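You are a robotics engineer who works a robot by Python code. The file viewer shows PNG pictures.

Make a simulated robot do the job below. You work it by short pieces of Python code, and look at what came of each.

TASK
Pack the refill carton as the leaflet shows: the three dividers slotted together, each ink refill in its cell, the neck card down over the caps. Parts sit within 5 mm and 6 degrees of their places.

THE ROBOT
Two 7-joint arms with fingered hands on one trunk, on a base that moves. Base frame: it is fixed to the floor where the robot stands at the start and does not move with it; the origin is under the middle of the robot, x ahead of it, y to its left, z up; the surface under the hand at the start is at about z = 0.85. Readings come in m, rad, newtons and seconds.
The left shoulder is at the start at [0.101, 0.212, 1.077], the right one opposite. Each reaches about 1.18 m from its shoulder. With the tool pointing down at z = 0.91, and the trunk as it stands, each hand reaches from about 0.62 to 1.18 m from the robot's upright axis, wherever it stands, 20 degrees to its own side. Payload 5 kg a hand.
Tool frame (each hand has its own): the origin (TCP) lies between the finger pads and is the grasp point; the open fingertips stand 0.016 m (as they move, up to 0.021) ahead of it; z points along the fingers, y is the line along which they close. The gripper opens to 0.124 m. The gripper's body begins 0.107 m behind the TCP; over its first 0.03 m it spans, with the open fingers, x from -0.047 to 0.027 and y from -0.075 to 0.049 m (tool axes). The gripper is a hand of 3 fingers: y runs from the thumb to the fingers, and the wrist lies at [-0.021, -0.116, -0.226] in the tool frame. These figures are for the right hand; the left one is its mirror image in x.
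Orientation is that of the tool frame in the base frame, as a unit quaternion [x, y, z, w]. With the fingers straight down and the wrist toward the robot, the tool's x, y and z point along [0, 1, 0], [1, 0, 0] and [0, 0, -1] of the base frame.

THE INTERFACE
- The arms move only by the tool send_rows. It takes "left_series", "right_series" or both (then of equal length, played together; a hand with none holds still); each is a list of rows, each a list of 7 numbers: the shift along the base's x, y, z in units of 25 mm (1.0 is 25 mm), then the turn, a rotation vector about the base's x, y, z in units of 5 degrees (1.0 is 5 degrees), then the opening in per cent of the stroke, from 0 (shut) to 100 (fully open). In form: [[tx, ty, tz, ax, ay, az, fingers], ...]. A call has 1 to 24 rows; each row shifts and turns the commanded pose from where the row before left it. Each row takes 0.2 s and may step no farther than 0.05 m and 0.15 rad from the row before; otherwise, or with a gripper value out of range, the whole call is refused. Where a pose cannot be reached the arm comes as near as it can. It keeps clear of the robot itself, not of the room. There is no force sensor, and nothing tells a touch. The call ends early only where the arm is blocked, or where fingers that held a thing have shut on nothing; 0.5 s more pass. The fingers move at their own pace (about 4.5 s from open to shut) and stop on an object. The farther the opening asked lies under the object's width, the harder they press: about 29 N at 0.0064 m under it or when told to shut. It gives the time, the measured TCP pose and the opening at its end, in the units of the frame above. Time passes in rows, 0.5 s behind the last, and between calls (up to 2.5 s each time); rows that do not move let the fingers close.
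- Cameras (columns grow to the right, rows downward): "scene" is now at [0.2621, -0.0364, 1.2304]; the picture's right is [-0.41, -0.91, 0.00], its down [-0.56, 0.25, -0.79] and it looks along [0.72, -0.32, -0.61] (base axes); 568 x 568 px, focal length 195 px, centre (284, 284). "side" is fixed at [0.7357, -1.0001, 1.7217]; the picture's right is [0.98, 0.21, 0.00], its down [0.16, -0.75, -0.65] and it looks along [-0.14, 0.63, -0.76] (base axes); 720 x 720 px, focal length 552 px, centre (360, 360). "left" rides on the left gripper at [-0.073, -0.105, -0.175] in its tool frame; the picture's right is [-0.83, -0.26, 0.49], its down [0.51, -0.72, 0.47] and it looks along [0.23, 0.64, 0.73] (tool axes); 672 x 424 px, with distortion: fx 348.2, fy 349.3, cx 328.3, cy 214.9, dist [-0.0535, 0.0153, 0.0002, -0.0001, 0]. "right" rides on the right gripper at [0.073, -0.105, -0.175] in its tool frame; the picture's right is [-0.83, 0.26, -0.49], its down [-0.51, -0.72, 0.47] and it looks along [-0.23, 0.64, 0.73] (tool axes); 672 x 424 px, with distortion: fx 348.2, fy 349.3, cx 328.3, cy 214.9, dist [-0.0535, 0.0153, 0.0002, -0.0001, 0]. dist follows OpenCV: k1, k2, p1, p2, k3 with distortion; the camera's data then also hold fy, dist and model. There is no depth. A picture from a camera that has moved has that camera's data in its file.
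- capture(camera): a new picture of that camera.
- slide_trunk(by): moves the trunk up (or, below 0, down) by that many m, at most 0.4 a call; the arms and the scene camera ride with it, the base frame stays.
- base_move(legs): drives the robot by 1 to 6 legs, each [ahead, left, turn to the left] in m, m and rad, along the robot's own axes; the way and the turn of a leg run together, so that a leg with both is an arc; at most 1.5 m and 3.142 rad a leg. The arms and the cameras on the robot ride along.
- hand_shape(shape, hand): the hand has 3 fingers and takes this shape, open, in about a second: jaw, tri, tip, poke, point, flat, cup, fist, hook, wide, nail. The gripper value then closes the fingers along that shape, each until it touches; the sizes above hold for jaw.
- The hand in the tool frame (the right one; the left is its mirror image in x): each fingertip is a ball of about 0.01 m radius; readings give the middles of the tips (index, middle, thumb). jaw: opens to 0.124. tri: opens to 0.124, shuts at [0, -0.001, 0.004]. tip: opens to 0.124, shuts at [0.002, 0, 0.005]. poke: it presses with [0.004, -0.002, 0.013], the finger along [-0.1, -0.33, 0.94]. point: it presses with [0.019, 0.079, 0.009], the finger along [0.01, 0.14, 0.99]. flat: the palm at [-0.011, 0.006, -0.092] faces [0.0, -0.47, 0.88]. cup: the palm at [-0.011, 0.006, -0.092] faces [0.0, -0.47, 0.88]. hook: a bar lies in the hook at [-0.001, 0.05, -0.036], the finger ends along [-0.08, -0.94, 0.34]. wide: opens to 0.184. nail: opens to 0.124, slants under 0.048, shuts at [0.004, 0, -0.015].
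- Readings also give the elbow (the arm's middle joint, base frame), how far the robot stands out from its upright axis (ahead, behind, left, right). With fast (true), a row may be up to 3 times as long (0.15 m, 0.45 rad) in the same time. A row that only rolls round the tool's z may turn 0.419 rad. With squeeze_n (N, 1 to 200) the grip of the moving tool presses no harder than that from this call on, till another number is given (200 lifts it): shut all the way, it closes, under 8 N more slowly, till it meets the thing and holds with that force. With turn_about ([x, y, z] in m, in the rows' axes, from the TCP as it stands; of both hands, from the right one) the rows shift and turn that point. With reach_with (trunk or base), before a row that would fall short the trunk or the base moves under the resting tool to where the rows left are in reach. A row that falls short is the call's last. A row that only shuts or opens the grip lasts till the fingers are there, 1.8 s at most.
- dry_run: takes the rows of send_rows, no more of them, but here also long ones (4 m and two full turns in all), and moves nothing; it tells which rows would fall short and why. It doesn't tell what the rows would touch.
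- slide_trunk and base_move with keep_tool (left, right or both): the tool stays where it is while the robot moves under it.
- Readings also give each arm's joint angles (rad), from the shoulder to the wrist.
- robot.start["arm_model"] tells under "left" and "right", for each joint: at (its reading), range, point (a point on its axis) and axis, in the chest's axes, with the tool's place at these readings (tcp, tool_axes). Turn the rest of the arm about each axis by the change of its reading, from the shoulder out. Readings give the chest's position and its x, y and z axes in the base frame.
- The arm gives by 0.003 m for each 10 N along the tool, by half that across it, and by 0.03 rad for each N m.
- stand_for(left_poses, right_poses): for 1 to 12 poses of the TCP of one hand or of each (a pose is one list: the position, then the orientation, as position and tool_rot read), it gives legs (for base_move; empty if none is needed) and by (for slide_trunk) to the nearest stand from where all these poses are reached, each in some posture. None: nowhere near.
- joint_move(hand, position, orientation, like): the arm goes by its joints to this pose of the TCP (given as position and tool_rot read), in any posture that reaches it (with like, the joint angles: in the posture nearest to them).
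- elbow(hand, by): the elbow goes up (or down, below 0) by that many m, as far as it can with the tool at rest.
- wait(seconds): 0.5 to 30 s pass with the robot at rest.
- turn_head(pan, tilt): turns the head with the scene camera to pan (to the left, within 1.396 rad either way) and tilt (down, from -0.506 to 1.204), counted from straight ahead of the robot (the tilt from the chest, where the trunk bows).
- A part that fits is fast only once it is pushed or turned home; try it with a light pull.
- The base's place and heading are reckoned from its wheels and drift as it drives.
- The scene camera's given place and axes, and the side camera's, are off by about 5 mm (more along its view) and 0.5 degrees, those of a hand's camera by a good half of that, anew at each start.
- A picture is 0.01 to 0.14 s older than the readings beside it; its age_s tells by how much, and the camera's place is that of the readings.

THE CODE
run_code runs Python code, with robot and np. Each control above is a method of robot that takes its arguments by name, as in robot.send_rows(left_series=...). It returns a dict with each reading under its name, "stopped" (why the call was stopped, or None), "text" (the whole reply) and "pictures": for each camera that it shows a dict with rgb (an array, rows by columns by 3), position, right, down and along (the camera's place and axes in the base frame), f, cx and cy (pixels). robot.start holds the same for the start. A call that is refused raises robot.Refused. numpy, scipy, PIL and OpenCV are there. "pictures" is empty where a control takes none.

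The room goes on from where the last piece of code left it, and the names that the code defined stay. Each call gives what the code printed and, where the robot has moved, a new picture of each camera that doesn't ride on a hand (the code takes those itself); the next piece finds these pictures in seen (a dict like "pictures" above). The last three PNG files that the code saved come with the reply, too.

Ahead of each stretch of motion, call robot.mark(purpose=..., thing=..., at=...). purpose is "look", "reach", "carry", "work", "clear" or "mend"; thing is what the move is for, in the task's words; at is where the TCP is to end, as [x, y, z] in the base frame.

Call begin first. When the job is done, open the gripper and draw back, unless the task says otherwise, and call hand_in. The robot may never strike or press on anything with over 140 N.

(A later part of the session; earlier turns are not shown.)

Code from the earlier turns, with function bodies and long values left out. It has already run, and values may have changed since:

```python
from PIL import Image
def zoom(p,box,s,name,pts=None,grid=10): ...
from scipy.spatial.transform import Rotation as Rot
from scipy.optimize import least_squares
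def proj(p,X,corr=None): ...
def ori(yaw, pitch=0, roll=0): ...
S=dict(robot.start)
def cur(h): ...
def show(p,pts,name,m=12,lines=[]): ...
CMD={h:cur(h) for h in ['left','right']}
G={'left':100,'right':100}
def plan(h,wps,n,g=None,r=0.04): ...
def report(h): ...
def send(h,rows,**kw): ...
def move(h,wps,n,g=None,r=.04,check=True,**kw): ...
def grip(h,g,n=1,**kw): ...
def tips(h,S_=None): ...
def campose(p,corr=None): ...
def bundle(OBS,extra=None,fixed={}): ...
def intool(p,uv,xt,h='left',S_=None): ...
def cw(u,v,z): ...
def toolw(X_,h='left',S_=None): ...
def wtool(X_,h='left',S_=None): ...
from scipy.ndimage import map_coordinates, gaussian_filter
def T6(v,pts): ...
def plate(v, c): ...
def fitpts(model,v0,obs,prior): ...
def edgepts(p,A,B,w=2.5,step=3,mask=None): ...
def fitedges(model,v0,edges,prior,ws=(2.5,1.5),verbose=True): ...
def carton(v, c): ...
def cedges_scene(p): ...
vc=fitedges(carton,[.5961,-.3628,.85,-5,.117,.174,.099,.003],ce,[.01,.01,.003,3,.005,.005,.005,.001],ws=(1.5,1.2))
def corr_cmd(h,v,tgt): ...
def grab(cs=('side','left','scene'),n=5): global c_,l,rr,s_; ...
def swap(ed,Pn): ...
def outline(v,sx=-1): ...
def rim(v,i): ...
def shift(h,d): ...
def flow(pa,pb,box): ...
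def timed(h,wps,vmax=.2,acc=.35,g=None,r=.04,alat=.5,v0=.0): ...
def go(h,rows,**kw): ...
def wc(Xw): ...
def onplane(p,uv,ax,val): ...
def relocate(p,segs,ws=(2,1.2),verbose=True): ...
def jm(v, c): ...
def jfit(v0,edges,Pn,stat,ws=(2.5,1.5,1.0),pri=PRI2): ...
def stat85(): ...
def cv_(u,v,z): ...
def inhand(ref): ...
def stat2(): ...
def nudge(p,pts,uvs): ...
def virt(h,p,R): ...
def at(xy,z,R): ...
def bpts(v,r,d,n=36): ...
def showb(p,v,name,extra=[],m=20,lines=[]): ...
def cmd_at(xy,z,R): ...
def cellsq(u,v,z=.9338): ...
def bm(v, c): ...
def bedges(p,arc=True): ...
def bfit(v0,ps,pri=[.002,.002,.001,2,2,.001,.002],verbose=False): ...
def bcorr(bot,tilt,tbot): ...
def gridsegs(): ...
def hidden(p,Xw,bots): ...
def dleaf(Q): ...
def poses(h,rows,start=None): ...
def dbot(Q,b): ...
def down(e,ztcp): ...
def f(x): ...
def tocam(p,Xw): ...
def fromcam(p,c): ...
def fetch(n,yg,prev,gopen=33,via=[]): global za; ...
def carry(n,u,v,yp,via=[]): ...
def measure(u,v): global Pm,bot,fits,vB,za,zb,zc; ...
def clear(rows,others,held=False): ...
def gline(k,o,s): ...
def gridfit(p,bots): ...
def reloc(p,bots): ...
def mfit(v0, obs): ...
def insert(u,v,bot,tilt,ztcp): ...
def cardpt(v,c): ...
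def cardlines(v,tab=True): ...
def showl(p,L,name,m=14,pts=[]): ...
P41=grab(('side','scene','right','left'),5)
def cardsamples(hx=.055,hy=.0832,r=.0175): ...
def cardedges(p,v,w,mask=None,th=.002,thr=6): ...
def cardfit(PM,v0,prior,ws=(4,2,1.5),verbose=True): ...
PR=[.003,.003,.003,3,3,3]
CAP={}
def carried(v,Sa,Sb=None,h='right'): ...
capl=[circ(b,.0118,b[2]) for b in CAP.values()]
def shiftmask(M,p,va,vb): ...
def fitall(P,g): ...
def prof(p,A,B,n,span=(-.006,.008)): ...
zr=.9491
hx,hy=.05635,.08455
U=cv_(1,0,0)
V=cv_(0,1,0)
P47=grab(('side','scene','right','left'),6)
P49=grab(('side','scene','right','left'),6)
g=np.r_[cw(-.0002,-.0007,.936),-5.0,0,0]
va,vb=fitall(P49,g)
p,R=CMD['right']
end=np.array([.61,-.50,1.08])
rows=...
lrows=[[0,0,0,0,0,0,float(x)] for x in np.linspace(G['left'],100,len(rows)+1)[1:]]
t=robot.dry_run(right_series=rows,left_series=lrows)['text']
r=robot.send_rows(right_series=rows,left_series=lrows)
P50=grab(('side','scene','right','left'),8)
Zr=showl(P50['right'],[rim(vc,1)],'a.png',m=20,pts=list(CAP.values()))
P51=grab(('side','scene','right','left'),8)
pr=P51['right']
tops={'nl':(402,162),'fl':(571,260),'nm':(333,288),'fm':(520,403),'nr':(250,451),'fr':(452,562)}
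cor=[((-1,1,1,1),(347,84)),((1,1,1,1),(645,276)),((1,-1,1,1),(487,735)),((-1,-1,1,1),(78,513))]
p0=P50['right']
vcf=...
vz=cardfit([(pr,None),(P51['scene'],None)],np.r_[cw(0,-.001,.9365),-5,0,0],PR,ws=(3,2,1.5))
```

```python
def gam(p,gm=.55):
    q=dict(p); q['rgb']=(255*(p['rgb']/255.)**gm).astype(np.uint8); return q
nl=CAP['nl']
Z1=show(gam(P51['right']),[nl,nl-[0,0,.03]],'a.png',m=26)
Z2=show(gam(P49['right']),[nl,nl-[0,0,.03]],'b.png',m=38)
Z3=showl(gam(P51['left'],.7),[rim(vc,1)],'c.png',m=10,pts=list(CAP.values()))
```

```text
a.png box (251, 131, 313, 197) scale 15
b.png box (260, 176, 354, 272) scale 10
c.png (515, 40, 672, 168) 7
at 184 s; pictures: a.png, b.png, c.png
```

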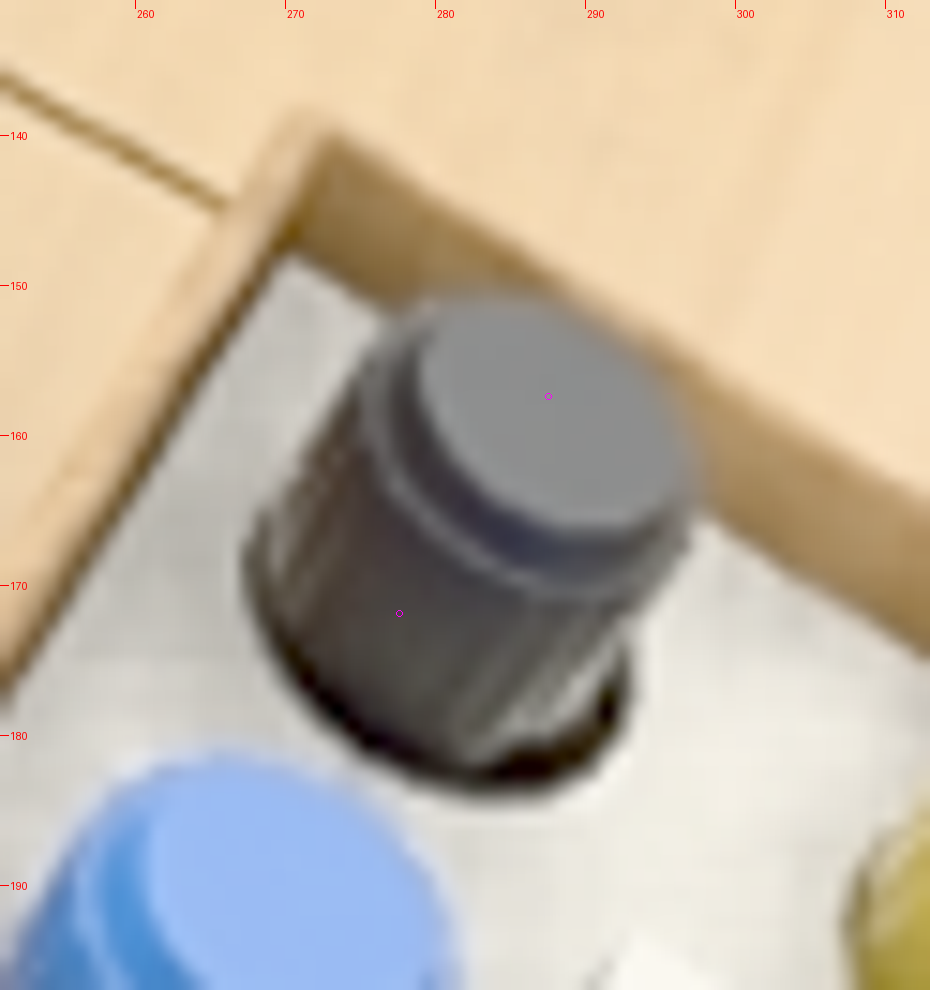

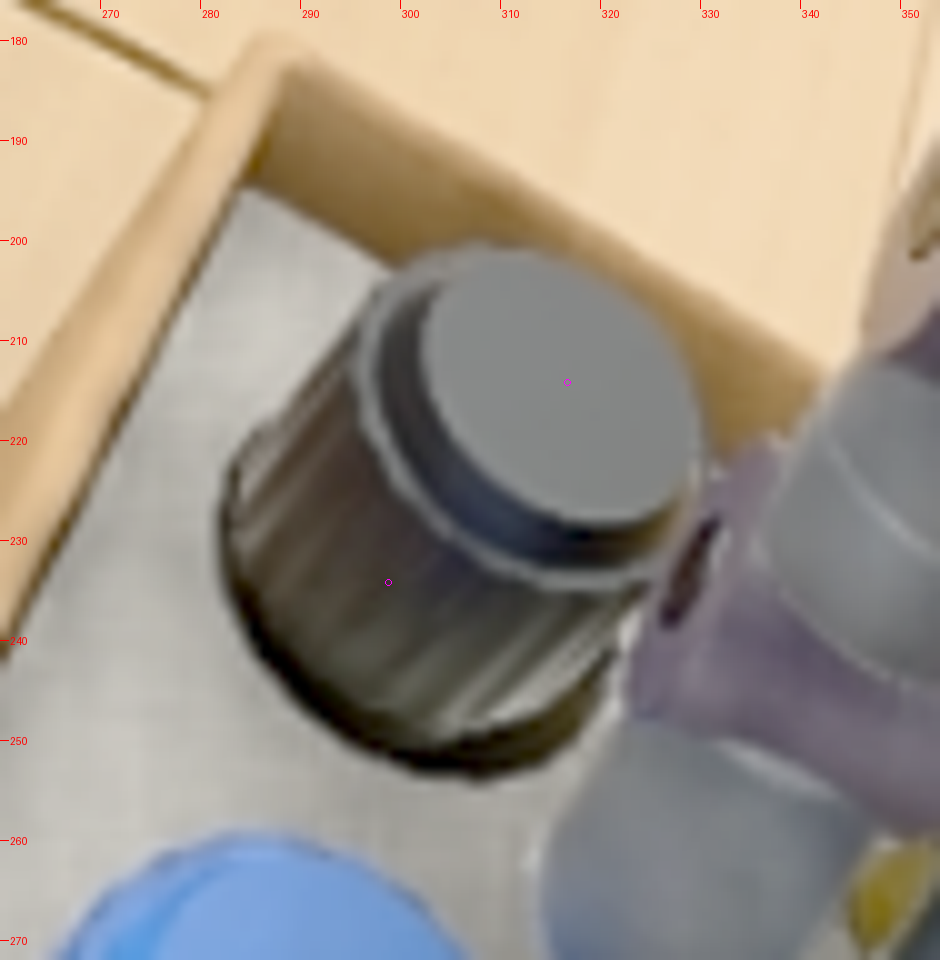

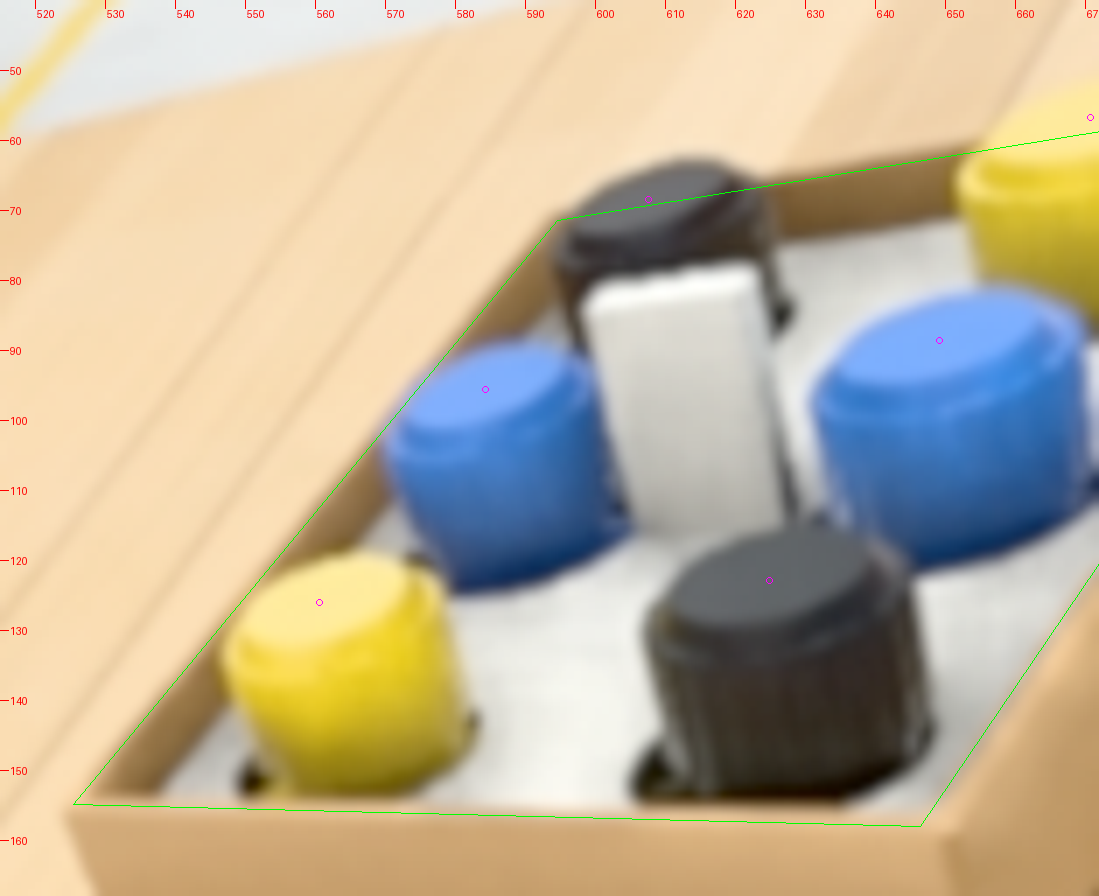

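```python
from scipy import ndimage as ndi
def disc(p,X,r=.0118):
    u=proj(p,np.array(X)); g=p['rgb'].astype(float)
    col=np.array([map_coordinates(g[...,k],[[u[1]-.5],[u[0]-.5]],order=1)[0] for k in range(3)])
    pts=[]
    for a in np.linspace(0,2*np.pi,48,endpoint=False):
        rs=np.arange(.008,.0142,.0001); Q=np.array(X)+np.c_[rs*np.cos(a),rs*np.sin(a),0*rs]; uu=proj(p,Q)-.5
        pr=np.array([map_coordinates(g[...,k],uu.T[::-1],order=3,prefilter=False) for k in range(3)]).T
        d=np.linalg.norm(np.gradient(pr,axis=0),axis=1); k=d.argmax()
        if 0<k<len(rs)-1 and d[k]>1.2: pts.append(Q[k,:2])
    pts=np.array(pts); s=least_squares(lambda c:np.r_[(np.linalg.norm(pts-c[:2],axis=1)-c[2])/.0003,(c[2]-r)/.00005],[X[0],X[1],r],loss='cauchy',x_scale=.001)
    return np.r_[s.x[:2],X[2]],s.x[2],len(pts)
for nm,pp in (('P49',P49['right']),('P51',P51['right']),('P47',P47['right'])):
    for k in CAP:
        if nm!='P51' and k in('fl','fm','fr'): continue
        X=np.r_[CAP[k][:2],.9657]
        for it in range(2): X,r_,n_=disc(pp,X)
        nom=np.array([-.0287 if k[0]=='n' else .0287,{'l':.0574,'m':0,'r':-.0574}[k[1]]])
        print(nm,k,((wc(X)[:2]-nom)*1000).round(1),round(r_,4),n_)
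def at_z(p,uv,z): return wc(np.r_[least_squares(lambda X:proj(p,np.r_[X,z])-np.array(uv),[.6,-.36],x_scale=.001).x,z])
print('P51 cap',at_z(P51['right'],Z1(550,410),.9657),'inner corner',at_z(P51['right'],Z1(328,130),.9491),'outer',at_z(P51['right'],Z1(303,100),.9491))
print('P49 cap',at_z(P49['right'],Z2(562,386),.9657),'inner corner',at_z(P49['right'],Z2(293,65),.9491),'outer',at_z(P49['right'],Z2(262,28),.9491))
print('left cap',at_z(P51['left'],Z3(769,577),.9657),'outer',at_z(P51['left'],Z3(955,835),.9491),at_z(P51['left'],Z3(62,815),.9491))
for nm,pp,A,B,n in [('-u',pr,cw(-hx,-.07,zr),cw(-hx,.07,zr),-U),('+u',pr,cw(hx,-.08,zr),cw(hx,-.055,zr),U),('-v',pr,cw(-.05,-hy,zr),cw(.05,-hy,zr),-V),('+v',pr,cw(-.01,hy,zr),cw(.015,hy,zr),V)]:
    ds,o=prof(pp,A,B,n); print(nm,o[:,0].astype(int),o[:,1].astype(int))
```

```text
P49 nl [-2.6 -4.1] 0.0112 40
P49 nm [-2.2 -1.7] 0.0114 46
P49 nr [-1.1 -0.7] 0.0112 46
P51 nl [-1.1 -3.9] 0.0118 36
P51 fl [-1.2 -3.5] 0.0113 44
P51 nm [-1.  -1.7] 0.0118 44
P51 fm [ 0.9 -3.4] 0.0111 47
P51 nr [ 0.  -0.8] 0.0115 47
P51 fr [-0.9 -0.3] 0.0114 45
P47 nl [-1.1 -3.5] 0.0112 37
P47 nm [-0.7 -1. ] 0.0115 46
P47 nr [0.8 0.4] 0.0118 48
P51 cap [-0.0304  0.0524  0.9657] inner corner [-0.0561  0.0828  0.9491] outer [-0.0591  0.0842  0.9491]
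P49 cap [-0.0314  0.053   0.9657] inner corner [-0.057   0.083   0.9491] outer [-0.0605  0.0847  0.9491]
left cap [-0.0309  0.0538  0.9657] outer [-0.0603  0.0861  0.9491] [0.057  0.0873 0.9491]
-u [158 157 157 157 154 140 113  82  68  81 111 142 168 188 200 205 204 200 195 193 192 192 192 191 191 192 192 193] [141 140 140 140 136 120  88  50  27  28  46  67  84  96 103 106 105 103 102 103 106 109 111 111 112 112 113 113]
+u [136 129 115 100  93  93  97 101 105 110 119 131 147 162 174 183 188 195 205 217 224 225 224 223 223 224 226 228] [114 101  80  58  43  36  35  34  35  37  42  51  63  75  84  90  95 101 113 126 134 137 136 136 136 137 138 139]
-v [127 129 130 131 131 133 135 139 143 149 154 158 160 161 162 164 167 173 182 191 196 196 191 184 175 169 166 164] [ 94  97 100 102 104 107 111 116 121 128 134 139 139 138 134 127 119 112 108 106 104  99  92  84  77  71  69  68]
+v [123 124 124 126 128 131 137 144 153 164 177 191 205 217 227 234 238 239 240 239 239 238 238 238 238 238 238 238] [ 41  41  41  42  43  45  49  55  63  73  85  98 111 123 132 139 143 145 145 145 144 144 144 144 144 144 144 144]
at 184 s; pictures: none, as the robot has not moved
```

Request:
hand_in()

```text
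Handed in.
```

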